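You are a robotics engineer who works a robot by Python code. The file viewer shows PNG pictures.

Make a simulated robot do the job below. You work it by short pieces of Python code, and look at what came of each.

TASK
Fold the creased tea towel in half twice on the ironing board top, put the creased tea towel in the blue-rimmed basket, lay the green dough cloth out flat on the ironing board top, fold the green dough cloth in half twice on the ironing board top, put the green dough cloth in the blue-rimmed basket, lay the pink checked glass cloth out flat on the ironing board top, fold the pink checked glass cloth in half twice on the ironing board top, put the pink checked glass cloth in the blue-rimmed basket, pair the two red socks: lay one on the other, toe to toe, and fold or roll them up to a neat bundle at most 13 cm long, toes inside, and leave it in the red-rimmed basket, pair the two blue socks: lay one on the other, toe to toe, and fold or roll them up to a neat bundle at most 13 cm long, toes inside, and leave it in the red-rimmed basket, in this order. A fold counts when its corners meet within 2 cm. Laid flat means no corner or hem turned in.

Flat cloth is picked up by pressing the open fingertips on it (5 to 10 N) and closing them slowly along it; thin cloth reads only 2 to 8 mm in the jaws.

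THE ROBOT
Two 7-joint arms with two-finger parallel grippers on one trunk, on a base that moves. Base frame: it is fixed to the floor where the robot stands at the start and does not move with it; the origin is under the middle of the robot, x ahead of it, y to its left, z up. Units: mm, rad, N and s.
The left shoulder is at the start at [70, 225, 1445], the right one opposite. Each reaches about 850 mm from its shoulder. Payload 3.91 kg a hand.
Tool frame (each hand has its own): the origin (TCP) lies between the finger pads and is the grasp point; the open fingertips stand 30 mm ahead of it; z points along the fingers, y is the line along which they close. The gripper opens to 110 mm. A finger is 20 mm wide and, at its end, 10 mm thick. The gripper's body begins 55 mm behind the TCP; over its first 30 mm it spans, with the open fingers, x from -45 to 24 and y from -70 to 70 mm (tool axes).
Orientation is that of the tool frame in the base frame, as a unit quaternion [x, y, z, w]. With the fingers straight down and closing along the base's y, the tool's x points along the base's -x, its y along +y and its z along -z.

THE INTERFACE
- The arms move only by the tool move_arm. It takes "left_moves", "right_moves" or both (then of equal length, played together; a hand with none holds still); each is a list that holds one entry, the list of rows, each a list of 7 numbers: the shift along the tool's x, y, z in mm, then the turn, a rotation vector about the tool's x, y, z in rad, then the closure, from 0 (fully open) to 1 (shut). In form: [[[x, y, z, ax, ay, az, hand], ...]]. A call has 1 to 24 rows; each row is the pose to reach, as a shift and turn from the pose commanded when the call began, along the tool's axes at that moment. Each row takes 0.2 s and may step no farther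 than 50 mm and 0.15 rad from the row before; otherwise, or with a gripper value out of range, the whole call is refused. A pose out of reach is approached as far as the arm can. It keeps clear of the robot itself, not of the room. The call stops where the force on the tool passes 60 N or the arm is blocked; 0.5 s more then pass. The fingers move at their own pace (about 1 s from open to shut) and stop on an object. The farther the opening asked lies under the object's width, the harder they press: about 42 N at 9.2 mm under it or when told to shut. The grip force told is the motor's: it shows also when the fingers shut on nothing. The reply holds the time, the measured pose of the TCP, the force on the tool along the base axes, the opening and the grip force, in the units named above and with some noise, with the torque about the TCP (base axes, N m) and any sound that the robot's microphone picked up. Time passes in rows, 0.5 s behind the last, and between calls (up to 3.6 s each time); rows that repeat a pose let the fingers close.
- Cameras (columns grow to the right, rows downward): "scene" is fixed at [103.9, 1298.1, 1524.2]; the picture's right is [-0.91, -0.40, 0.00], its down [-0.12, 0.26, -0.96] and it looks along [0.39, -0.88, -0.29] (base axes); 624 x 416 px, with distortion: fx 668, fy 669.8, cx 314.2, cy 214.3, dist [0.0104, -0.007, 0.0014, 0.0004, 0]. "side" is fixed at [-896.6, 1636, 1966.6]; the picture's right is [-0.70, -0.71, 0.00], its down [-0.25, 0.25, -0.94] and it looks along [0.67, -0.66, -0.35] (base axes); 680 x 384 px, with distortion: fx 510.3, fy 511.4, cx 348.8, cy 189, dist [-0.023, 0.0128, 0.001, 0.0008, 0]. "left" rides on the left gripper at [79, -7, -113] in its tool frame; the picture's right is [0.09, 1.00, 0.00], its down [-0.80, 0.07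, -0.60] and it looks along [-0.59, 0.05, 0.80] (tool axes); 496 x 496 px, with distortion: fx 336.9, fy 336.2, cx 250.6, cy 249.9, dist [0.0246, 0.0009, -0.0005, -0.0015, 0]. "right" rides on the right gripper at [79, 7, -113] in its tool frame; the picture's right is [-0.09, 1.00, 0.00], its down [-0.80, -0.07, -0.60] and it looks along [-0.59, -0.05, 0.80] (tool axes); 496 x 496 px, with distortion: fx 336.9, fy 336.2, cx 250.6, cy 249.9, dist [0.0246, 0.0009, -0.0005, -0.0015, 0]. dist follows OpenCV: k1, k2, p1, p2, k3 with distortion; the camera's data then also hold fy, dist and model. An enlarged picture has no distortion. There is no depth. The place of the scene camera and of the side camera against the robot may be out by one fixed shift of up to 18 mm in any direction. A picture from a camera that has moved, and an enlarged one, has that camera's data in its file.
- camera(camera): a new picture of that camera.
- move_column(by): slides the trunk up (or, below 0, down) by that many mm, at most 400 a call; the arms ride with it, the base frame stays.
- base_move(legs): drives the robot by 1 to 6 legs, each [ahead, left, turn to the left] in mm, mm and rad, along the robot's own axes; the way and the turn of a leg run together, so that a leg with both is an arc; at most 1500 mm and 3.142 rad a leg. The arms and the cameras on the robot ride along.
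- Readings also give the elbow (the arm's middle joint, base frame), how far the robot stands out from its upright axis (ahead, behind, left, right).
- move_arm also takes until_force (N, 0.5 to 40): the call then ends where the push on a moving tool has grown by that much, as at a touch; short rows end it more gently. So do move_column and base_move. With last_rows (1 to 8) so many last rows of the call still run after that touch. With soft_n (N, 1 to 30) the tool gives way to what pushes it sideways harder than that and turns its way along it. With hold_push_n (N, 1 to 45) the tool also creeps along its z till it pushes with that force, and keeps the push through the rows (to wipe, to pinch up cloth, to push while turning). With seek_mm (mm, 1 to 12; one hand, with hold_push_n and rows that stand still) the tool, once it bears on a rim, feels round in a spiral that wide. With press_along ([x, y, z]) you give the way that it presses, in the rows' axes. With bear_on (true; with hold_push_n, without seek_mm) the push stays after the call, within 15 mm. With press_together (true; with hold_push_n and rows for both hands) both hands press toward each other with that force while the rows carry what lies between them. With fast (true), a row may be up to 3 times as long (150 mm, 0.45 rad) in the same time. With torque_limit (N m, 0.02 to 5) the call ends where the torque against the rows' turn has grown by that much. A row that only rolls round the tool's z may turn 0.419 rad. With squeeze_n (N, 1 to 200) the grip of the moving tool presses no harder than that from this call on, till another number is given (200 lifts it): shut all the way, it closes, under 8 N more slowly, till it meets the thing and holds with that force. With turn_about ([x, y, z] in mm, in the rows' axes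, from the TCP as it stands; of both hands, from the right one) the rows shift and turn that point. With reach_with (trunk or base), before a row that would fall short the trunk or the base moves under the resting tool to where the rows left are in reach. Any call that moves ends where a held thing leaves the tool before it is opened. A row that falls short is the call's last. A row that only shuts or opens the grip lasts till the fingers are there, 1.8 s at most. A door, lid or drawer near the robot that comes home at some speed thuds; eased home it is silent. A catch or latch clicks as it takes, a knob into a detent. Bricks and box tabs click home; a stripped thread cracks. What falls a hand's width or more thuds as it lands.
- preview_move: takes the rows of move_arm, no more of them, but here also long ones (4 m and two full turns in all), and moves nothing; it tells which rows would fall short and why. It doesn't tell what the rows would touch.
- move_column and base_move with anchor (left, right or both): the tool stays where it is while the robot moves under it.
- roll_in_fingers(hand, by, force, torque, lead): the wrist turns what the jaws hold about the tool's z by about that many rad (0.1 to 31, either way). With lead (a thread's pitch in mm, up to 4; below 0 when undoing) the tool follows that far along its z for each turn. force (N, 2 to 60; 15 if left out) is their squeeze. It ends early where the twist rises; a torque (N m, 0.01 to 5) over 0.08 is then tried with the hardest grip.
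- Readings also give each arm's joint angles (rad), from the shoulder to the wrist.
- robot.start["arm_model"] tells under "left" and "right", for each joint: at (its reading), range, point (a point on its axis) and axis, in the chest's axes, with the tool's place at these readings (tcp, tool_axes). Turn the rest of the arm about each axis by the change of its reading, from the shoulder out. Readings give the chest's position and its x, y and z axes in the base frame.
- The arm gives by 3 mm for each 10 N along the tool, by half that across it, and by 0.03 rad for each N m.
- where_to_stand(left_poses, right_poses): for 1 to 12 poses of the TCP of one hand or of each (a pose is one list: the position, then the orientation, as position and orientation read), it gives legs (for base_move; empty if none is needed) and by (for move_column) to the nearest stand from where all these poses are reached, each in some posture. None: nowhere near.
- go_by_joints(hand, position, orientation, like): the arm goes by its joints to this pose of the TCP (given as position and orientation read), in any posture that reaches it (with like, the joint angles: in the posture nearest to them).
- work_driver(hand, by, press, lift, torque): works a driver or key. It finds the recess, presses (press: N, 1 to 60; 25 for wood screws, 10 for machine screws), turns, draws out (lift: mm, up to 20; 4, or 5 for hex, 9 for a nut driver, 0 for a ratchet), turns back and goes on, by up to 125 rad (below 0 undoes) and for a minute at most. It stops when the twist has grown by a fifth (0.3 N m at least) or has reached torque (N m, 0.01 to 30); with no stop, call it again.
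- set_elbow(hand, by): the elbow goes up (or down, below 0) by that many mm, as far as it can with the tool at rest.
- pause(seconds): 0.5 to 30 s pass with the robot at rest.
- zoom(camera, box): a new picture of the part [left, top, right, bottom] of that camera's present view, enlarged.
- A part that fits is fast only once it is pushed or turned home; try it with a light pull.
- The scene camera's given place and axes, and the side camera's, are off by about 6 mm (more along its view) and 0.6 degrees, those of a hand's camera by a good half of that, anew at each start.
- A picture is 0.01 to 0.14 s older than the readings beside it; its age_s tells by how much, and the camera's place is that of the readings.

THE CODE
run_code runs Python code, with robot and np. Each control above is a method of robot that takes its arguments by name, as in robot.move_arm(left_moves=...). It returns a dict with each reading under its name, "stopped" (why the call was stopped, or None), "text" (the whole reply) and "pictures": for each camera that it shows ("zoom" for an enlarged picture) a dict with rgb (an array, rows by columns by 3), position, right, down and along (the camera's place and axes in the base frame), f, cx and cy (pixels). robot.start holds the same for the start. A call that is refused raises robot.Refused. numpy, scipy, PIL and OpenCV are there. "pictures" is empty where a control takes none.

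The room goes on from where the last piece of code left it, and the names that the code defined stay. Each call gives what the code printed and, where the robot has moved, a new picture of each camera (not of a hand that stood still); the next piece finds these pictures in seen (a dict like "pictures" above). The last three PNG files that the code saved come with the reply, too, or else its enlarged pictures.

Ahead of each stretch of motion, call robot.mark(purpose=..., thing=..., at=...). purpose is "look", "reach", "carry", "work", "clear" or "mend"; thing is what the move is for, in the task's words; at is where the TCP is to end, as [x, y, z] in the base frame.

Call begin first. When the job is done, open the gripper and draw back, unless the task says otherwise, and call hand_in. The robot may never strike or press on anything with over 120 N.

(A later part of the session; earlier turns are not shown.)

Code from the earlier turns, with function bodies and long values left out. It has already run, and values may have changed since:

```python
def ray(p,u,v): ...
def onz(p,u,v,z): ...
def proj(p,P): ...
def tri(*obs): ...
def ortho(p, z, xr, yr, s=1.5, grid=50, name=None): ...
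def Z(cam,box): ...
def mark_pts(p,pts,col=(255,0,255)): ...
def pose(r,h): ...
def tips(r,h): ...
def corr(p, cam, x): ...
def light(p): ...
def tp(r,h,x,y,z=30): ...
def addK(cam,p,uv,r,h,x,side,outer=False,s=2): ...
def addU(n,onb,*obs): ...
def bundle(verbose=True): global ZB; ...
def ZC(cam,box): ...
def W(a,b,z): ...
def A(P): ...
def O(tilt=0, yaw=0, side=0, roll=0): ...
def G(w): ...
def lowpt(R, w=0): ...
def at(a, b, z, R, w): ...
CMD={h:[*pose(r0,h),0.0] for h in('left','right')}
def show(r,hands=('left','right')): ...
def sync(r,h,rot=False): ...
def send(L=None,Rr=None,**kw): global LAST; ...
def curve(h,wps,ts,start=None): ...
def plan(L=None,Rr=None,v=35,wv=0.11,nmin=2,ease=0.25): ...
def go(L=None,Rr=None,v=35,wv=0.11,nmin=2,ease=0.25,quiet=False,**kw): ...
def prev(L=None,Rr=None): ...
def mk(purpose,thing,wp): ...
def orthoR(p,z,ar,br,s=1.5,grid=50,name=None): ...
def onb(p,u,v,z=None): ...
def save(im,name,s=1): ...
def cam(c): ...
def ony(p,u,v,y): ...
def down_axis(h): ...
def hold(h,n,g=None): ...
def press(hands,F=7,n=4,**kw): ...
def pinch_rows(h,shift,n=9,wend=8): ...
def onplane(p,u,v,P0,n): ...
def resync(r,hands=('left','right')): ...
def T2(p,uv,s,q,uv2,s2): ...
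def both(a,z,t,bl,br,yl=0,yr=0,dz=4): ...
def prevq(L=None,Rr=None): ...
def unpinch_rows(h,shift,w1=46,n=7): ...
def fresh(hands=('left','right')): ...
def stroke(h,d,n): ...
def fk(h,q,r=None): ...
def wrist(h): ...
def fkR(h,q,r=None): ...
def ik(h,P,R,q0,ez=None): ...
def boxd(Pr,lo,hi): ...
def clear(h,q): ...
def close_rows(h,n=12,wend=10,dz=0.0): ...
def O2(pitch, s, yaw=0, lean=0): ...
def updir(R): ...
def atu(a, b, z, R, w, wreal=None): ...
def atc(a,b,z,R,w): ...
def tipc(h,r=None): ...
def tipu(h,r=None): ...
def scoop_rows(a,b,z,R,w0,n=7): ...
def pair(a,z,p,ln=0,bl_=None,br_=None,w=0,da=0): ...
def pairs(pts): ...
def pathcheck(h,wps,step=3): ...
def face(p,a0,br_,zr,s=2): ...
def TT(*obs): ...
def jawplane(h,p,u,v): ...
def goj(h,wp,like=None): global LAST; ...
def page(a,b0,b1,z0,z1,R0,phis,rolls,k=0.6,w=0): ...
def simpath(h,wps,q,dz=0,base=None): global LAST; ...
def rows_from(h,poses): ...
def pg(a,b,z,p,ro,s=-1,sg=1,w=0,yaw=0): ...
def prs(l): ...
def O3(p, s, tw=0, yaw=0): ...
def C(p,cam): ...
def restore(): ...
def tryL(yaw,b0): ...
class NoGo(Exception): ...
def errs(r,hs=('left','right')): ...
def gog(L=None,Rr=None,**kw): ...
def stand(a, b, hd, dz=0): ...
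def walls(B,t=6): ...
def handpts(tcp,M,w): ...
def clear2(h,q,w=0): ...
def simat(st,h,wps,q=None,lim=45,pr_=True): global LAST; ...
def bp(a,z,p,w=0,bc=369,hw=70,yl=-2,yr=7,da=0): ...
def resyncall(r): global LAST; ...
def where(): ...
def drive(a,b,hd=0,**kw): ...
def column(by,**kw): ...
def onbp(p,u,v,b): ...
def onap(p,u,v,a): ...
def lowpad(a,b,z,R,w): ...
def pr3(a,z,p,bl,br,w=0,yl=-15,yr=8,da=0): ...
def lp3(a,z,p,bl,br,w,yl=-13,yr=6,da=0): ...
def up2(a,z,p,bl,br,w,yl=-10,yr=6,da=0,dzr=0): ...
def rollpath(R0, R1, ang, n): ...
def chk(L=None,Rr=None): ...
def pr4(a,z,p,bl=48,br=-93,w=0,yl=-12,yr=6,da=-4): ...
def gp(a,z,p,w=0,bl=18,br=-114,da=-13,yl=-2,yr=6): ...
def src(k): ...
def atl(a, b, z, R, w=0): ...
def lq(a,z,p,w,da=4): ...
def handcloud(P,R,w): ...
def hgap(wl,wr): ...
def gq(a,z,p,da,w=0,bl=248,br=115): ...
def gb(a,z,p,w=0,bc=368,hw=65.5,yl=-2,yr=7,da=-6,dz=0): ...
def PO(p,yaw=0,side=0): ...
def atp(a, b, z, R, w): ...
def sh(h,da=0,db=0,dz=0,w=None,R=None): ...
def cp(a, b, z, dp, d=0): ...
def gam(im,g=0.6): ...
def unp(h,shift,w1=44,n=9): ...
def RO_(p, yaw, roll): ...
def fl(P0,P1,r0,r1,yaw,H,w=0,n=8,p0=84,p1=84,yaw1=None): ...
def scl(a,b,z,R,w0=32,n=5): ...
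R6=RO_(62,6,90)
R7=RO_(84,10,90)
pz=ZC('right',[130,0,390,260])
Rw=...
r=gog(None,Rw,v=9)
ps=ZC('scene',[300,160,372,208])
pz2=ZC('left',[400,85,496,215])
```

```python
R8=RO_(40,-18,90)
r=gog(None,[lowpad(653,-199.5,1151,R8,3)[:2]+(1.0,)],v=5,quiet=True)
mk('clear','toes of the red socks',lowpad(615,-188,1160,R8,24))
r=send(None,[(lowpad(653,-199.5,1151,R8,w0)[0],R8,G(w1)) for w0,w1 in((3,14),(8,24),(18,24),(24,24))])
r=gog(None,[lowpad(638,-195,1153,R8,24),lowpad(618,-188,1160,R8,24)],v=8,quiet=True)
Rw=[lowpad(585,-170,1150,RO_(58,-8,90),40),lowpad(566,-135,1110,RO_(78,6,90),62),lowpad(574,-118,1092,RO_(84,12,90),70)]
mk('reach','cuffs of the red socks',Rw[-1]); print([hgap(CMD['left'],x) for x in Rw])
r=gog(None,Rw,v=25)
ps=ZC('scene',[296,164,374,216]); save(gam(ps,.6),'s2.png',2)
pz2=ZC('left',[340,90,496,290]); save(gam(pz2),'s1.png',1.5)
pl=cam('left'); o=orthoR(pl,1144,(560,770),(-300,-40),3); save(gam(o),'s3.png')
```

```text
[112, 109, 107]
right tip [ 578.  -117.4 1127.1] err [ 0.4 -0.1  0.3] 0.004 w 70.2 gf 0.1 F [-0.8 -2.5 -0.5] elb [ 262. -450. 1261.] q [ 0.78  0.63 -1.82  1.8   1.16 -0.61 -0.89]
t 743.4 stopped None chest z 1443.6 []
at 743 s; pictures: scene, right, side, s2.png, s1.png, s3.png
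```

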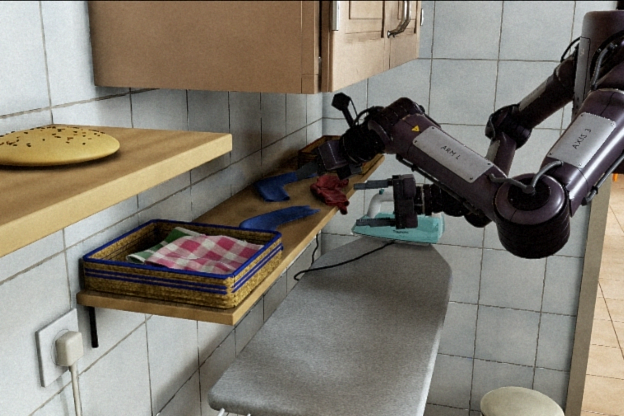

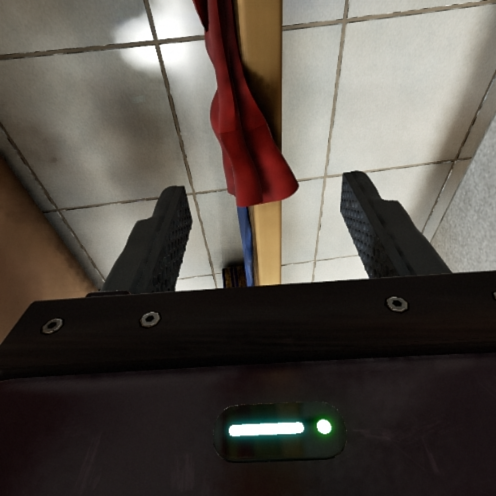

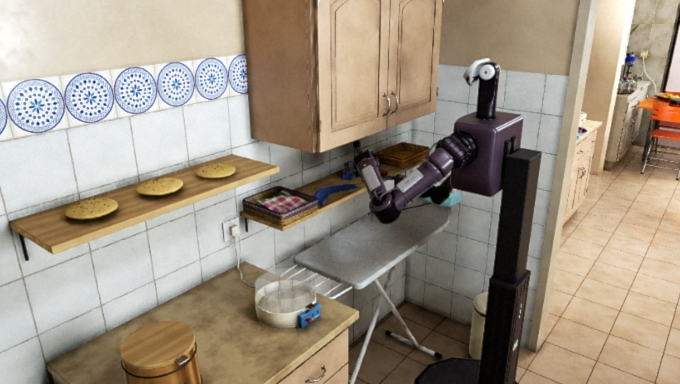

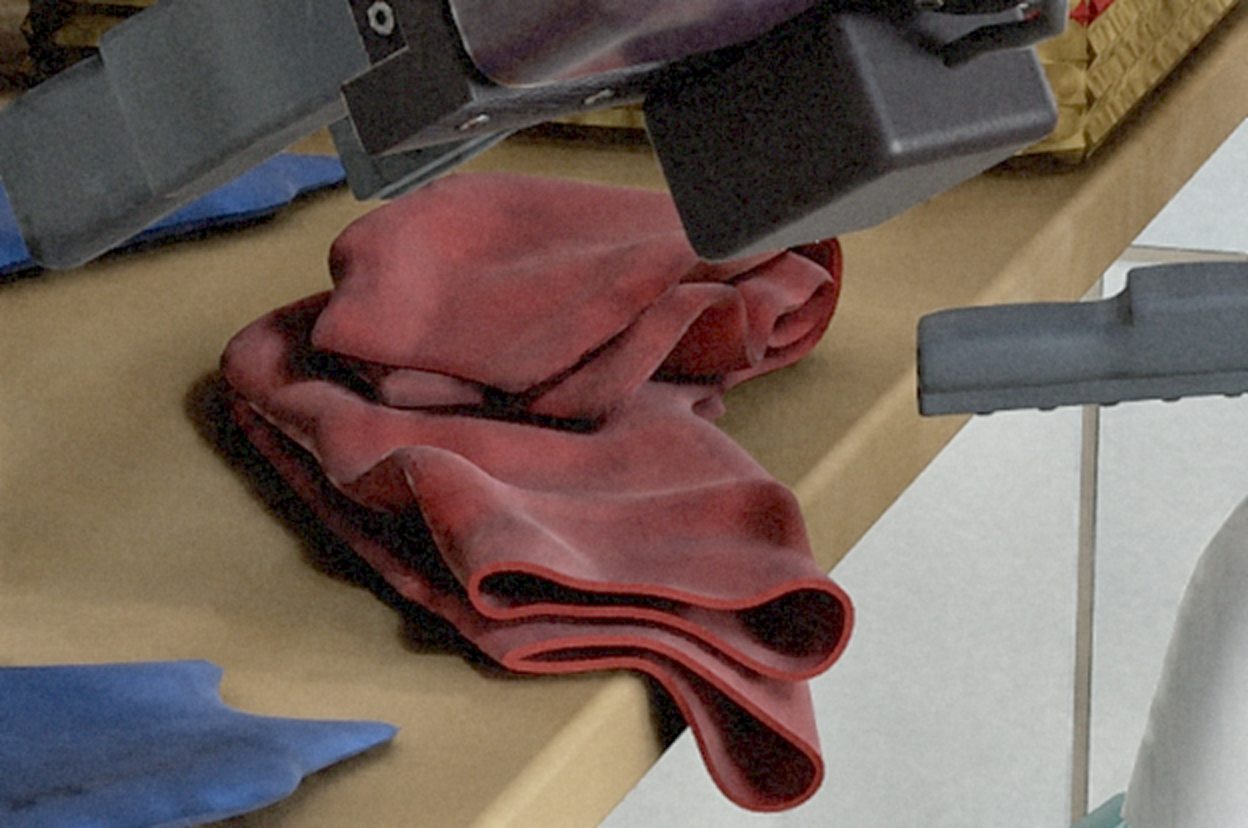

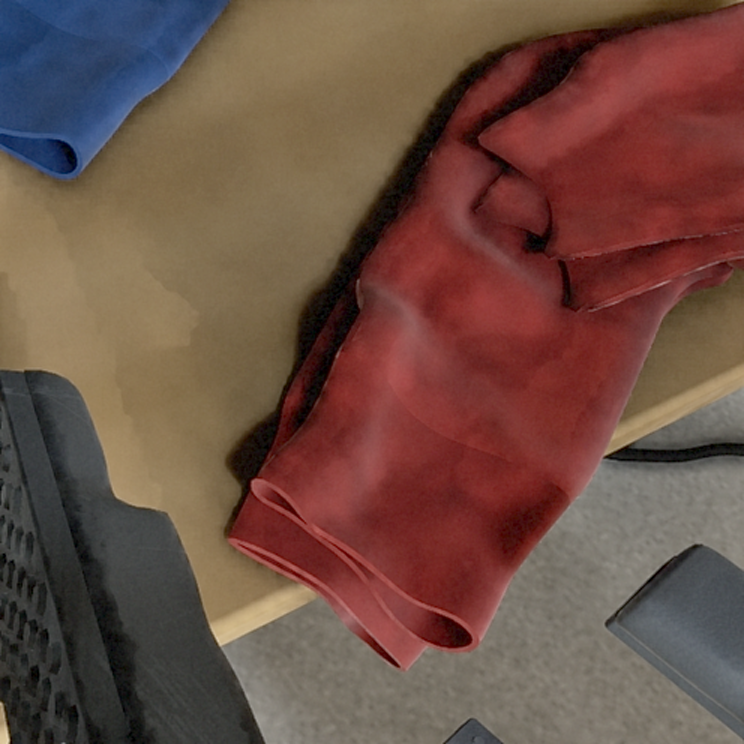

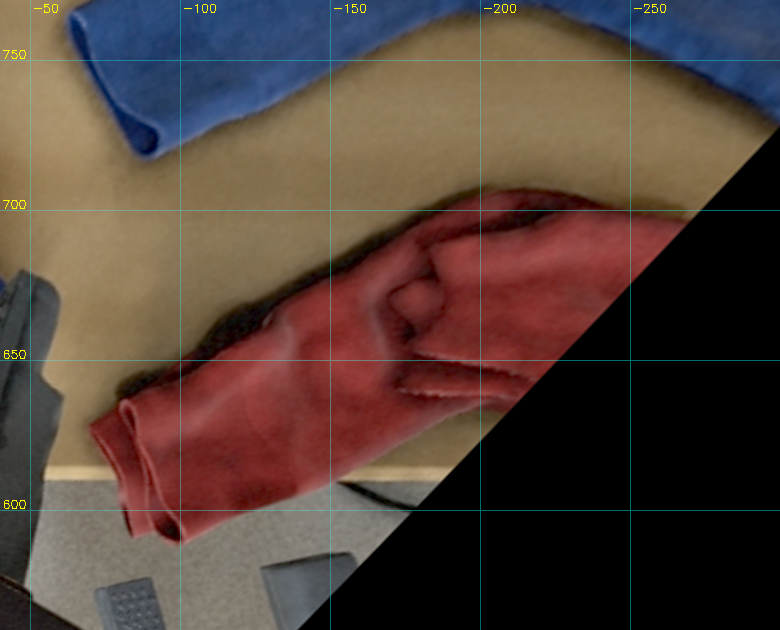

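```python
print('cuff up',TT((ps,852/2,625/2),(pz2,475/1.5,645/1.5)),'low',TT((ps,790/2,808/2),(pz2,402/1.5,668/1.5)))
fresh(['right'])
R9=RO_(84,13,90)
Rw=[lowpad(600,-116,1093,R9,70),lowpad(612,-116,1098,R9,66),lowpad(609,-116,1107,R9,60),lowpad(605.5,-116,1113,R9,54),lowpad(606,-116,1124,R9,44),lowpad(606,-116,1134,R9,34)]
simat(None,'right',Rw)
mk('reach','cuffs of the red socks',Rw[-1])
r=gog(None,Rw,v=8)
ps=ZC('scene',[310,172,382,220]); save(gam(ps,.6),'s2.png',2)
pz2=ZC('left',[340,170,456,290]); save(gam(pz2),'s1.png',1.5)
```

```text
cuff up (array([ 588.9, -108.7, 1133.3]), [0.1, 0.1]) low (array([ 595.2, -110.2, 1106.4]), [2.0, 2.0])
   r 0.0 [0.82, 0.62, -1.78, 1.73, 1.03, -0.61, -0.78] el [270.0, -449.0, 1267.0] wr [390.0, -164.0, 1151.0] {'shelf': 24}
   r 0.0 [0.84, 0.62, -1.76, 1.71, 0.99, -0.62, -0.75] el [274.0, -448.0, 1270.0] wr [402.0, -164.0, 1154.0] {'shelf': 17}
   r 0.0 [0.84, 0.63, -1.76, 1.74, 1.0, -0.63, -0.76] el [273.0, -451.0, 1272.0] wr [399.0, -165.0, 1160.0] {'shelf': 8}
   r 0.0 [0.84, 0.64, -1.77, 1.76, 1.01, -0.63, -0.78] el [272.0, -453.0, 1272.0] wr [395.0, -165.0, 1163.0] {'shelf': 4}
   r 0.0 [0.85, 0.65, -1.76, 1.77, 1.01, -0.64, -0.78] el [273.0, -454.0, 1275.0] wr [395.0, -165.0, 1169.0] {'shelf': 3}
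   r 0.0 [0.85, 0.65, -1.76, 1.79, 1.0, -0.65, -0.79] el [273.0, -456.0, 1277.0] wr [395.0, -165.0, 1174.0] {'shelf': 3}
right tip [ 607.6 -116.2 1151.3] err [-0.1 -0.5  0.5] 0.004 w 34.1 gf 0.1 F [-0.1 -1.5 -1.6] elb [ 269. -457. 1275.] q [ 0.84  0.66 -1.75  1.81  1.01 -0.65 -0.81]
t 745.7 stopped None chest z 1443.6 []
at 746 s; pictures: scene, right, side, s2.png, s1.png
```

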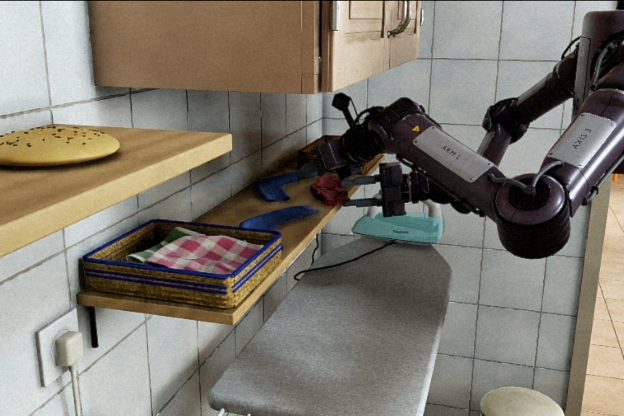

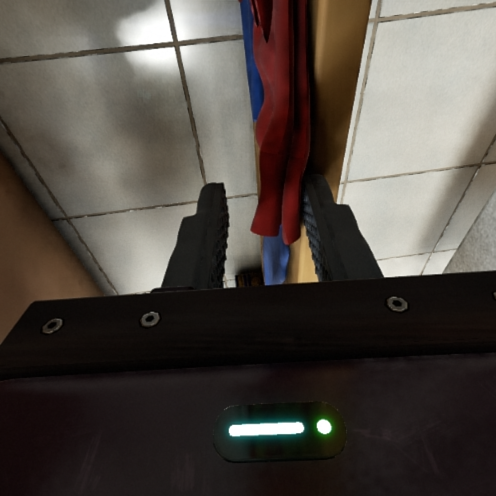

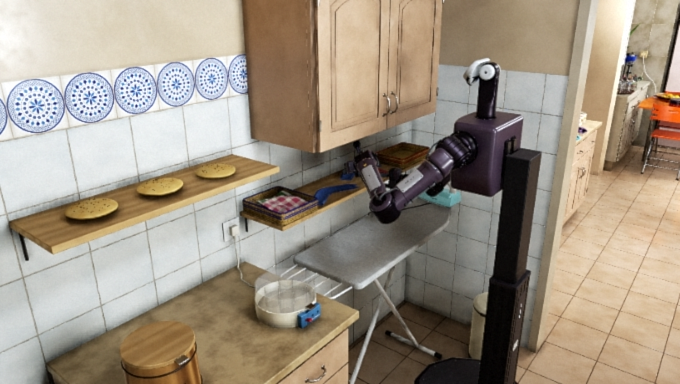

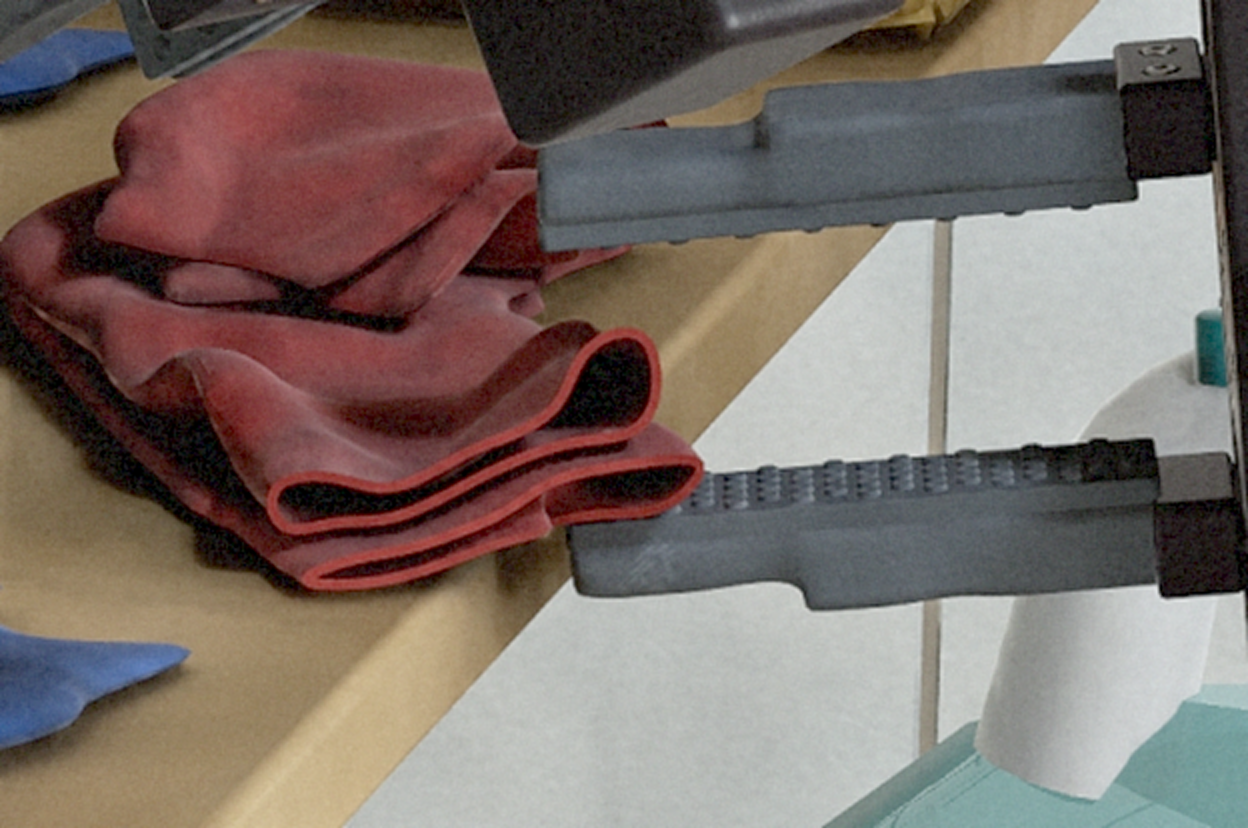

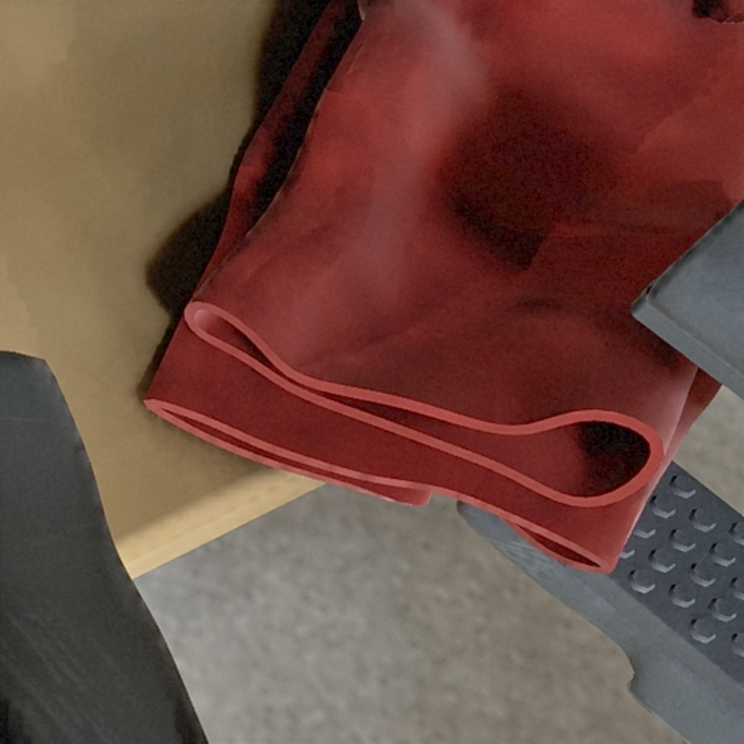

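```python
r=send(None,scl(606,-116,1134,R9,w0=34)); show(r,['right'])
pz2=ZC('left',[340,170,456,290]); save(gam(pz2),'s1.png',1.5)
ps=ZC('scene',[310,172,382,220]); save(gam(ps,.6),'s2.png',2)
Rw=[atc(606,-119,1156,RO_(84,13,104),0),atc(611,-131,1177,RO_(84,13,128),0),atc(620,-153,1195,RO_(84,13,155),0),atc(632,-182,1203,RO_(84,13,182),0),atc(644,-210,1203,RO_(82,13,210),0),atc(654,-235,1197,RO_(78,13,240),0),atc(659,-250,1189,RO_(72,13,264),0),atc(653,-254,1178,RO_(60,13,270),0),atc(642,-255,1168,RO_(45,13,270),0)]
print(prevq(None,Rw),[hgap(CMD['left'],x) for x in Rw]); q=simat(None,'right',Rw)
```

```text
right tip [ 606.4 -116.2 1136.2] err [ 0.2 -0.2  0.3] 0.005 w 3.5 gf 41.6 F [-0.5 -0.6  0.7] elb [ 270. -453. 1271.] q [ 0.83  0.64 -1.78  1.76  1.04 -0.63 -0.8 ]
t 748.0 stopped None chest z 1443.4 []
ok [113, 110, 102, 130, 161, 192, 184, 178, 168]
   r 0.0 [0.82, 0.67, -1.71, 1.82, 0.98, -0.64, -0.57] el [265.0, -461.0, 1273.0] wr [393.0, -168.0, 1179.0] {'shelf': 13}
   r 0.0 [0.78, 0.73, -1.6, 1.88, 0.9, -0.63, -0.17] el [252.0, -475.0, 1275.0] wr [398.0, -180.0, 1200.0] {'shelf': 31}
   r 0.0 [0.73, 0.81, -1.47, 1.93, 0.79, -0.61, 0.33] el [236.0, -493.0, 1279.0] wr [407.0, -202.0, 1218.0] {}
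   r 0.0 [0.67, 0.88, -1.34, 1.94, 0.67, -0.57, 0.86] el [218.0, -509.0, 1285.0] wr [419.0, -231.0, 1226.0] {}
   r 0.0 [0.61, 0.94, -1.2, 1.94, 0.51, -0.54, 1.43] el [202.0, -521.0, 1290.0] wr [432.0, -259.0, 1234.0] {}
   r 0.0 [0.55, 0.98, -1.04, 1.93, 0.32, -0.53, 2.03] el [189.0, -529.0, 1293.0] wr [444.0, -283.0, 1243.0] {}
   r 0.0 [0.5, 0.99, -0.89, 1.92, 0.08, -0.57, 2.54] el [183.0, -531.0, 1293.0] wr [455.0, -297.0, 1257.0] {'shelf': 44}
   r 0.0 [0.57, 0.96, -0.78, 1.92, -0.37, -0.68, 2.88] el [196.0, -528.0, 1297.0] wr [467.0, -297.0, 1288.0] {'shelf': 37}
   r 0.0 [0.53, 0.66, -0.39, 1.81, -1.06, -0.86, 3.0] el [225.0, -467.0, 1244.0] wr [490.0, -290.0, 1324.0] {'shelf': 29, 'cup': 38}
at 748 s; pictures: scene, right, side, s1.png, s2.png
```

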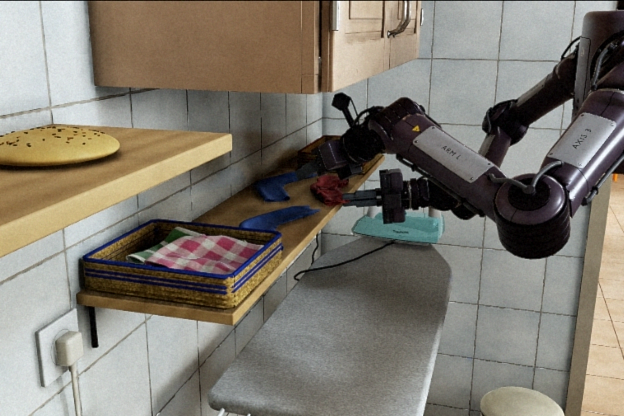

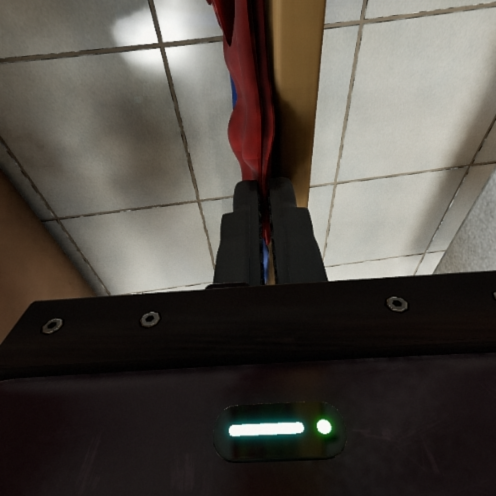

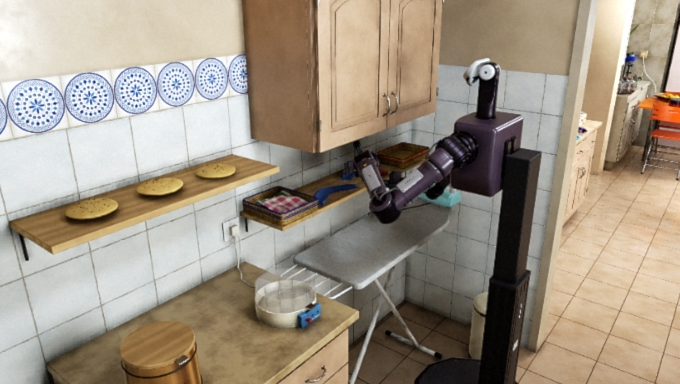

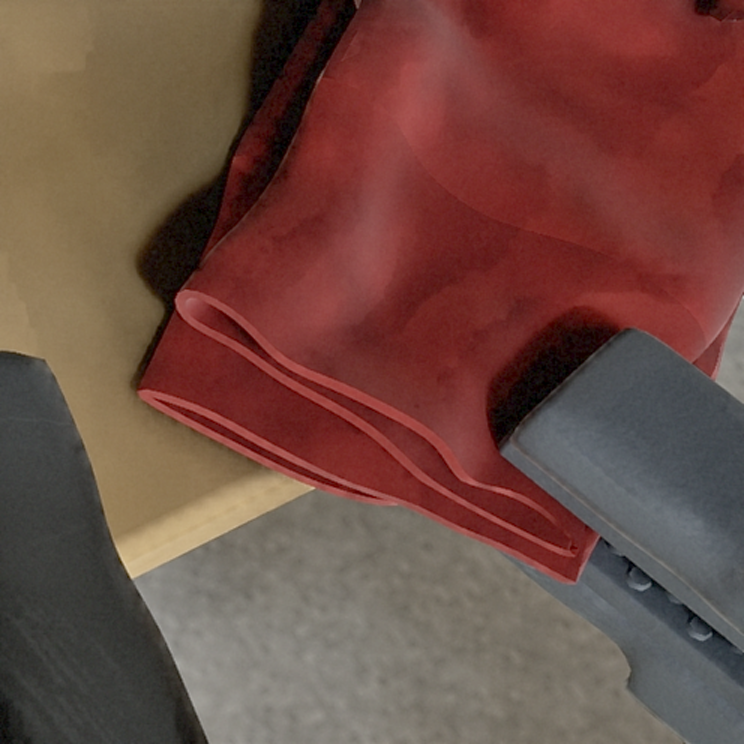

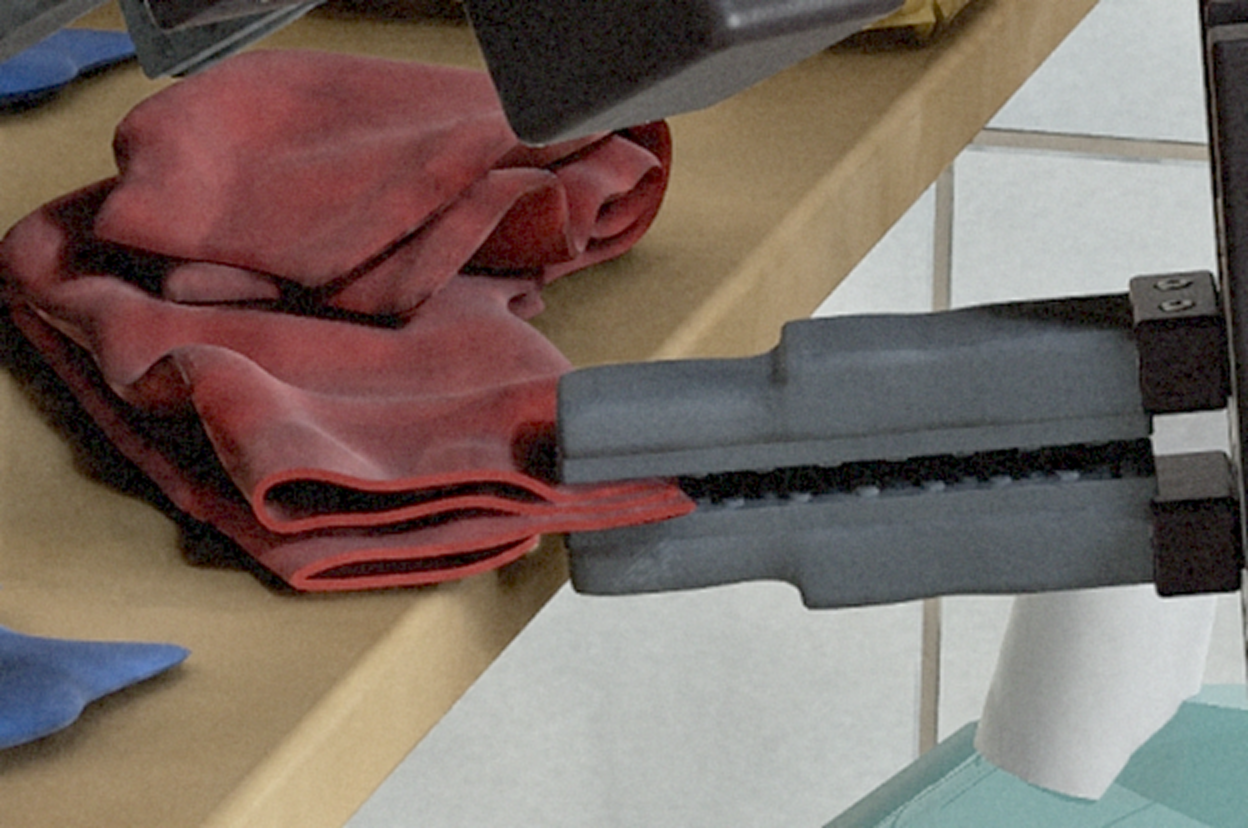

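```python
Rw=Rw[:6]+[atc(659,-250,1189,RO_(72,11,261),0),atc(653,-254,1178,RO_(60,8,266),0),atc(643,-255,1168,RO_(46,5,266),0)]
q=simat(None,'right',Rw,pr_=False); print(q.round(2))
mk('work','red socks: fold the cuffs over',Rw[-1])
r=gog(None,Rw,v=15,wv=0.13)
ps=ZC('scene',[300,160,378,212]); save(gam(ps,.55),'s2.png',2)
pz2=ZC('left',[380,70,496,250]); save(gam(pz2,.55),'s1.png',1.5)
pz=ZC('right',[130,0,430,300]); save(gam(pz),'s3.png',2)
```

```text
[ 0.52  0.63 -0.42  1.83 -0.99 -1.01  3.  ]
right tip [ 641.5 -244.5 1167.2] err [-0.1  0.6 -0.2] 0.003 w 3.5 gf 41.9 F [-0.5 -0.8 -0.2] elb [ 224. -461. 1238.] q [ 0.52  0.64 -0.42  1.85 -1.01 -1.01  3.03]
t 755.9 stopped None chest z 1442.5 []
at 756 s; pictures: scene, right, side, s2.png, s1.png, s3.png
```

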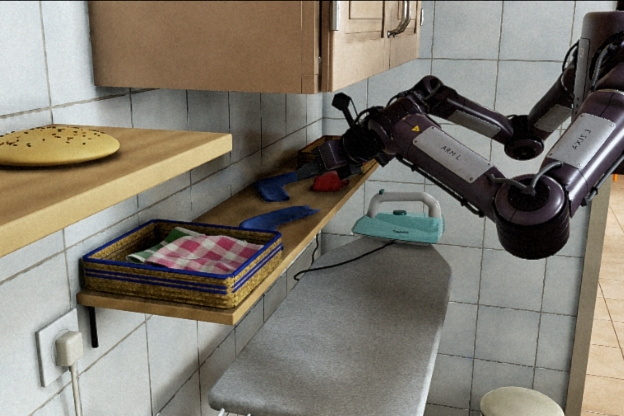

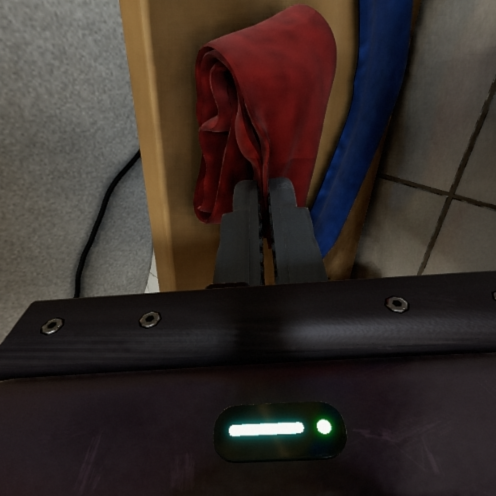

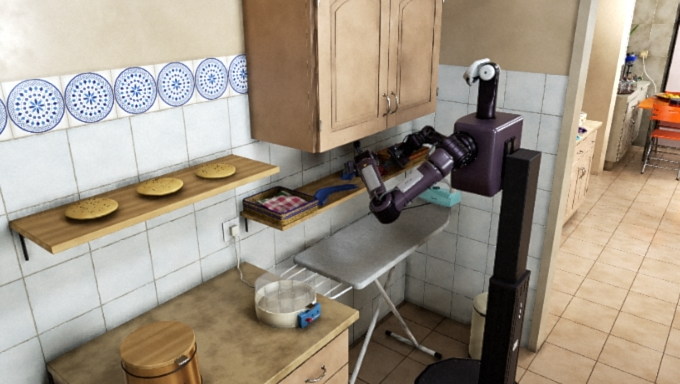

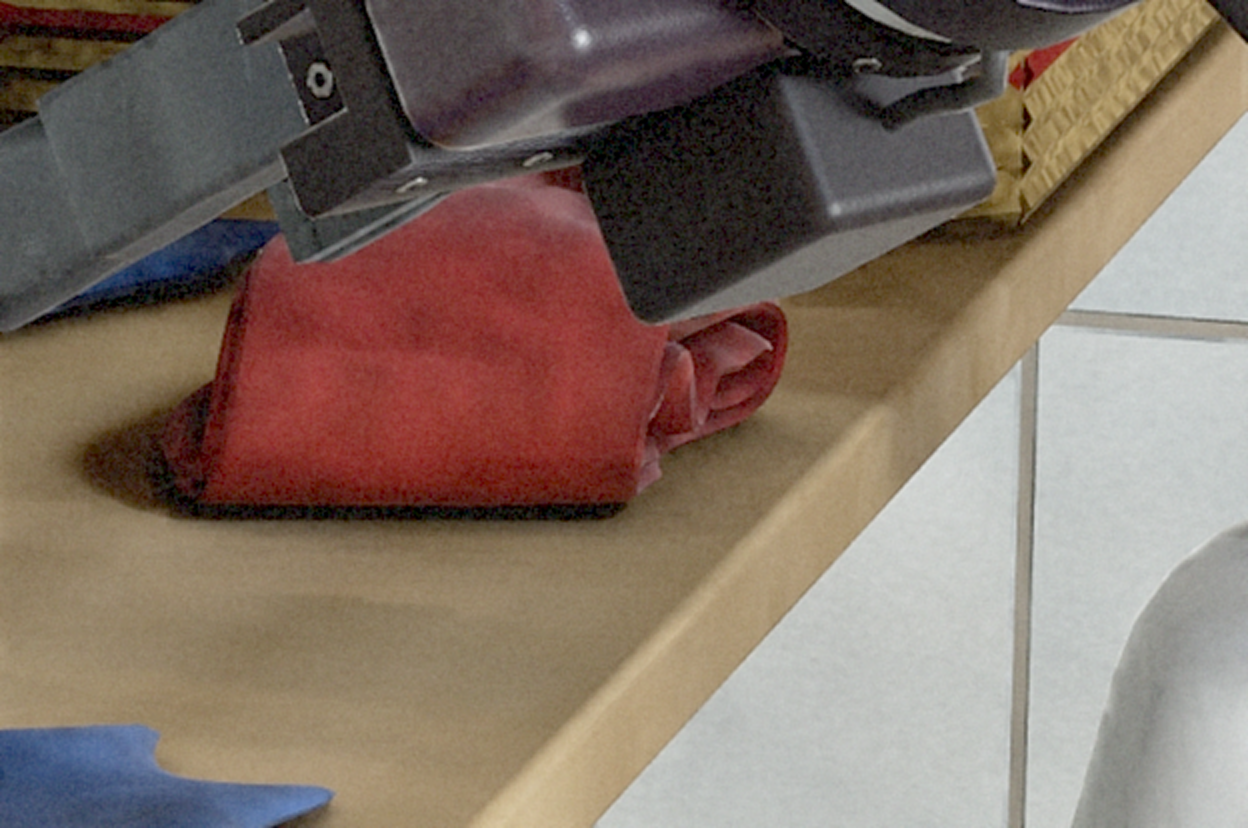

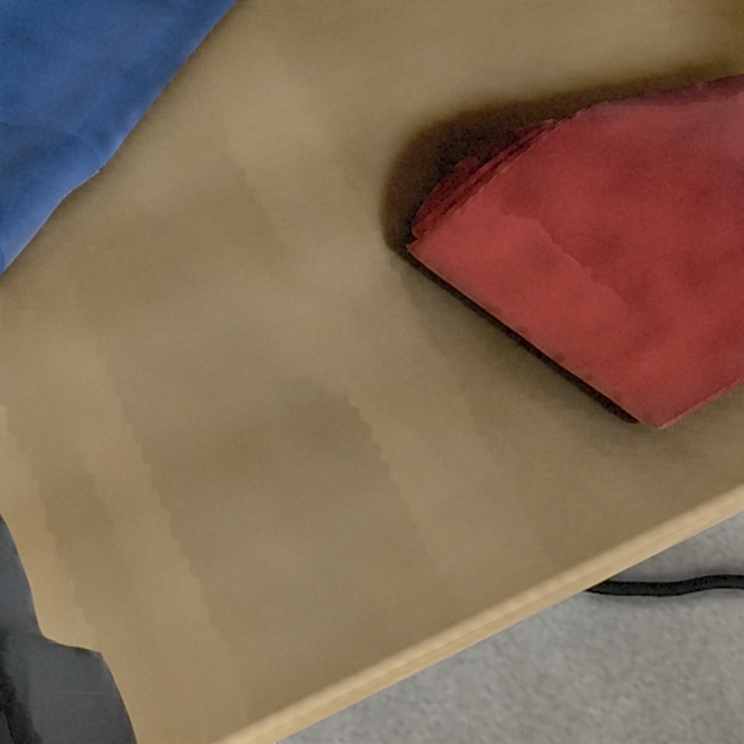

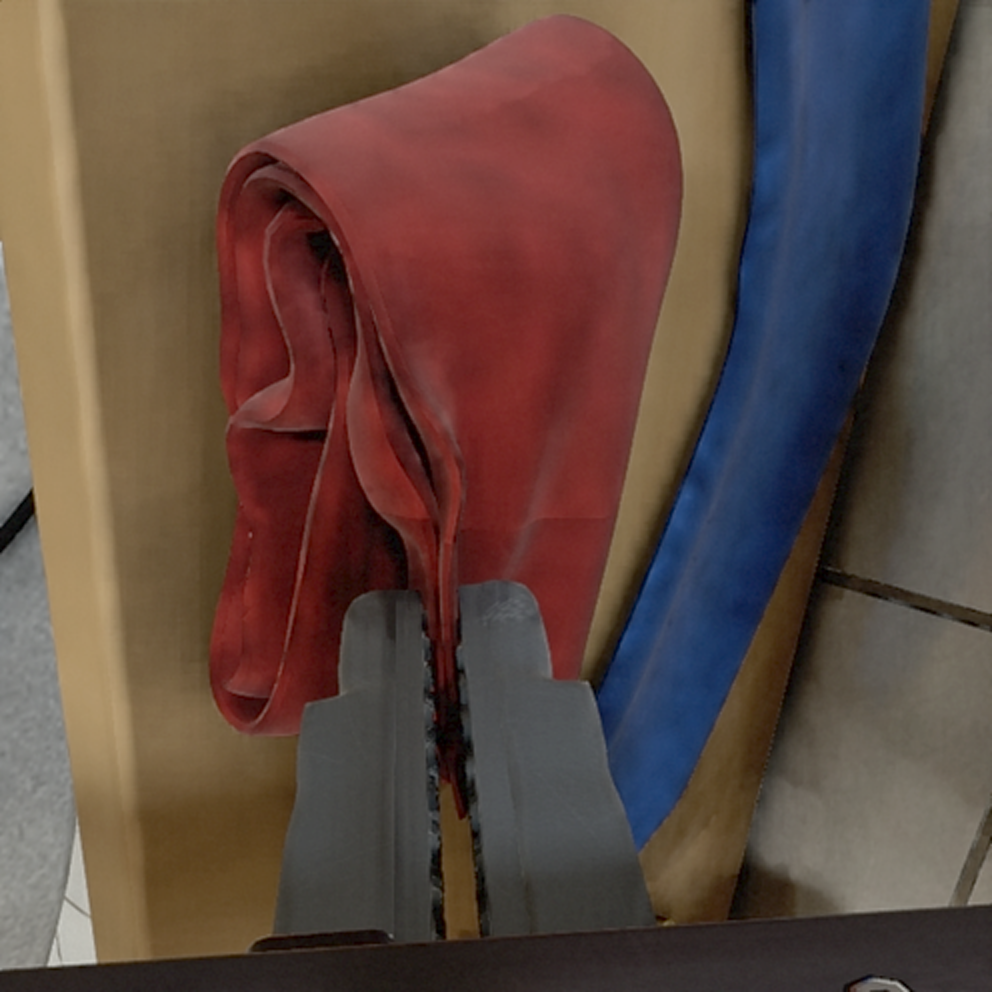

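```python
print('f2 front',TT((pz2,660/1.5,428/1.5),(pz,255/2,148/2),(ps,638/2,480/2)))
print('f2 back',TT((pz2,408/1.5,245/1.5),(pz,560/2,15/2),(ps,207/2,470/2)))
print('f1 front',TT((pz,245/2,735/2),(ps,785/2,335/2)))
print(tipc('right'))
pd_=ZC('side',[360,150,424,186]); save(gam(pd_,.7),'s1.png',2)
```

```text
f2 front (array([ 631.8, -194.6, 1141. ]), [1.3, 2.0, 2.4])
f2 back (array([ 691. , -177.4, 1141.2]), [0.8, 1.3, 1.2])
f1 front (array([ 627. , -272.7, 1142.9]), [0.4, 0.4])
[ 642.9 -254.4 1167.7]
at 756 s; pictures: s1.png
```

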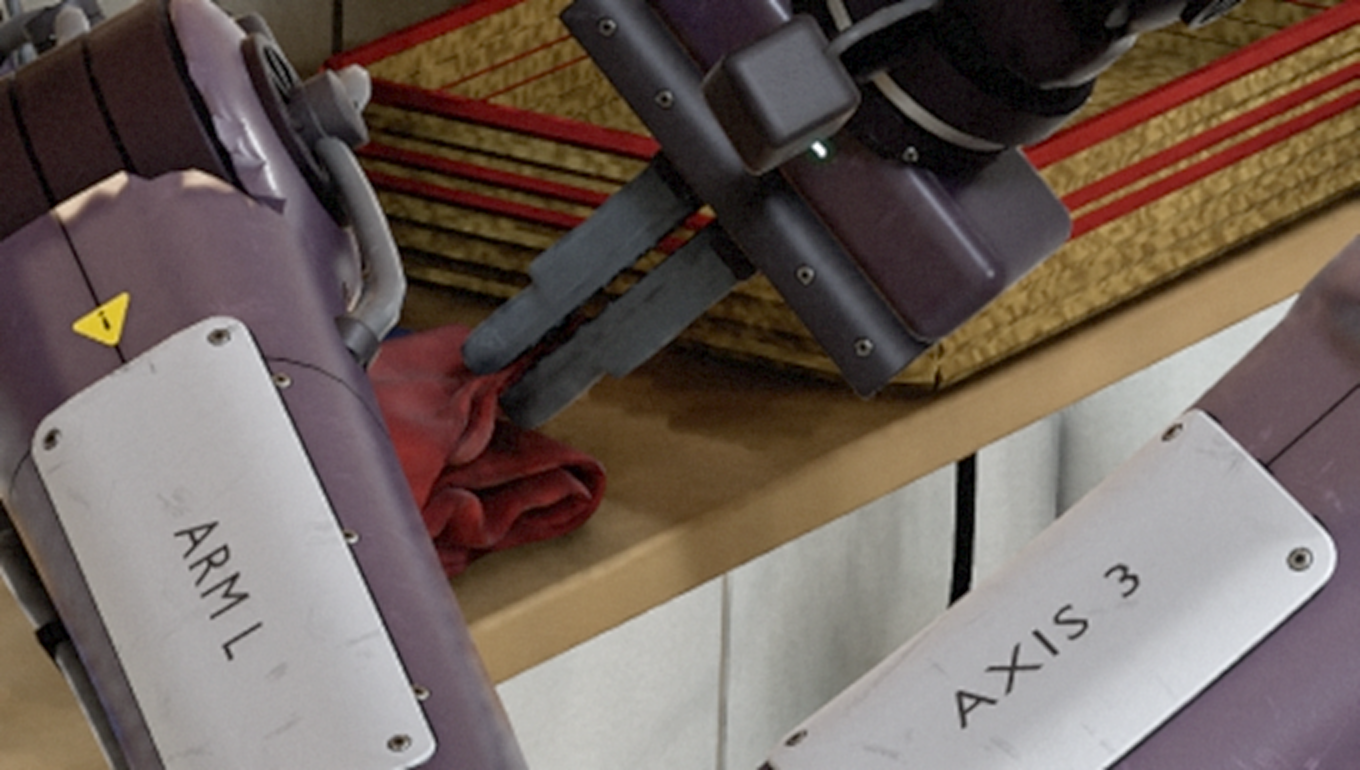

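```python
R8=RO_(43,3,264)
print(prevq(None,[lowpad(640,-255,1162,R8,3)]))
r=gog(None,[lowpad(640,-255,1162,R8,3)[:2]+(1.0,)],v=5,quiet=True)
mk('clear','cuffs of the red socks',lowpad(603,-257,1168,R8,24))
r=send(None,[(lowpad(640,-255,1162,R8,w0)[0],R8,G(w1)) for w0,w1 in((3,14),(8,24),(18,24),(24,24))])
r=gog(None,[lowpad(624,-256,1163,R8,24),lowpad(604,-257,1168,RO_(46,3,262),24)],v=8,quiet=True)
Rw=[atc(595,-255,1182,RO_(58,2,235),36),atc(590,-250,1185,RO_(66,0,180),60),atc(592,-247,1170,RO_(66,0,130),85),atu(628,-245,1192,RO_(62,0,90),95)]
print(prevq(None,Rw)); simat(None,'right',Rw)
mk('reach','bundle of red socks',Rw[-1])
r=gog(None,Rw,v=25,wv=0.13)
ps=ZC('scene',[300,160,378,212]); save(gam(ps,.55),'s2.png',2)
pz2=ZC('left',[380,70,496,250]); save(gam(pz2,.55),'s1.png',1.5)
pz=ZC('right',[60,0,360,300]); save(gam(pz),'s3.png',2)
```

```text
ok
ok
   r 0.0 [0.3, 0.89, -0.58, 2.14, -0.29, -1.02, 2.21] el [160.0, -516.0, 1261.0] wr [409.0, -261.0, 1299.0] {'shelf': 40}
   r 0.0 [0.56, 1.04, -1.12, 2.16, 0.36, -1.0, 1.04] el [183.0, -539.0, 1307.0] wr [389.0, -250.0, 1275.0] {}
   r 0.0 [0.77, 1.05, -1.38, 2.12, 0.42, -1.0, 0.24] el [203.0, -541.0, 1327.0] wr [391.0, -247.0, 1259.0] {'shelf': 33}
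   r 0.0 [0.92, 1.04, -1.47, 2.05, 0.14, -1.0, -0.18] el [222.0, -538.0, 1342.0] wr [411.0, -245.0, 1253.0] {'shelf': 28}
right tip [ 605.7 -245.  1150.5] err [-0.   0.   0.4] 0.004 w 95.3 gf 0.1 F [-2.  -0.7 -2. ] elb [ 230. -540. 1359.] q [ 1.05  1.05 -1.61  2.07  0.14 -1.02 -0.1 ]
t 767.6 stopped None chest z 1442.4 []
at 768 s; pictures: scene, right, side, s2.png, s1.png, s3.png
```

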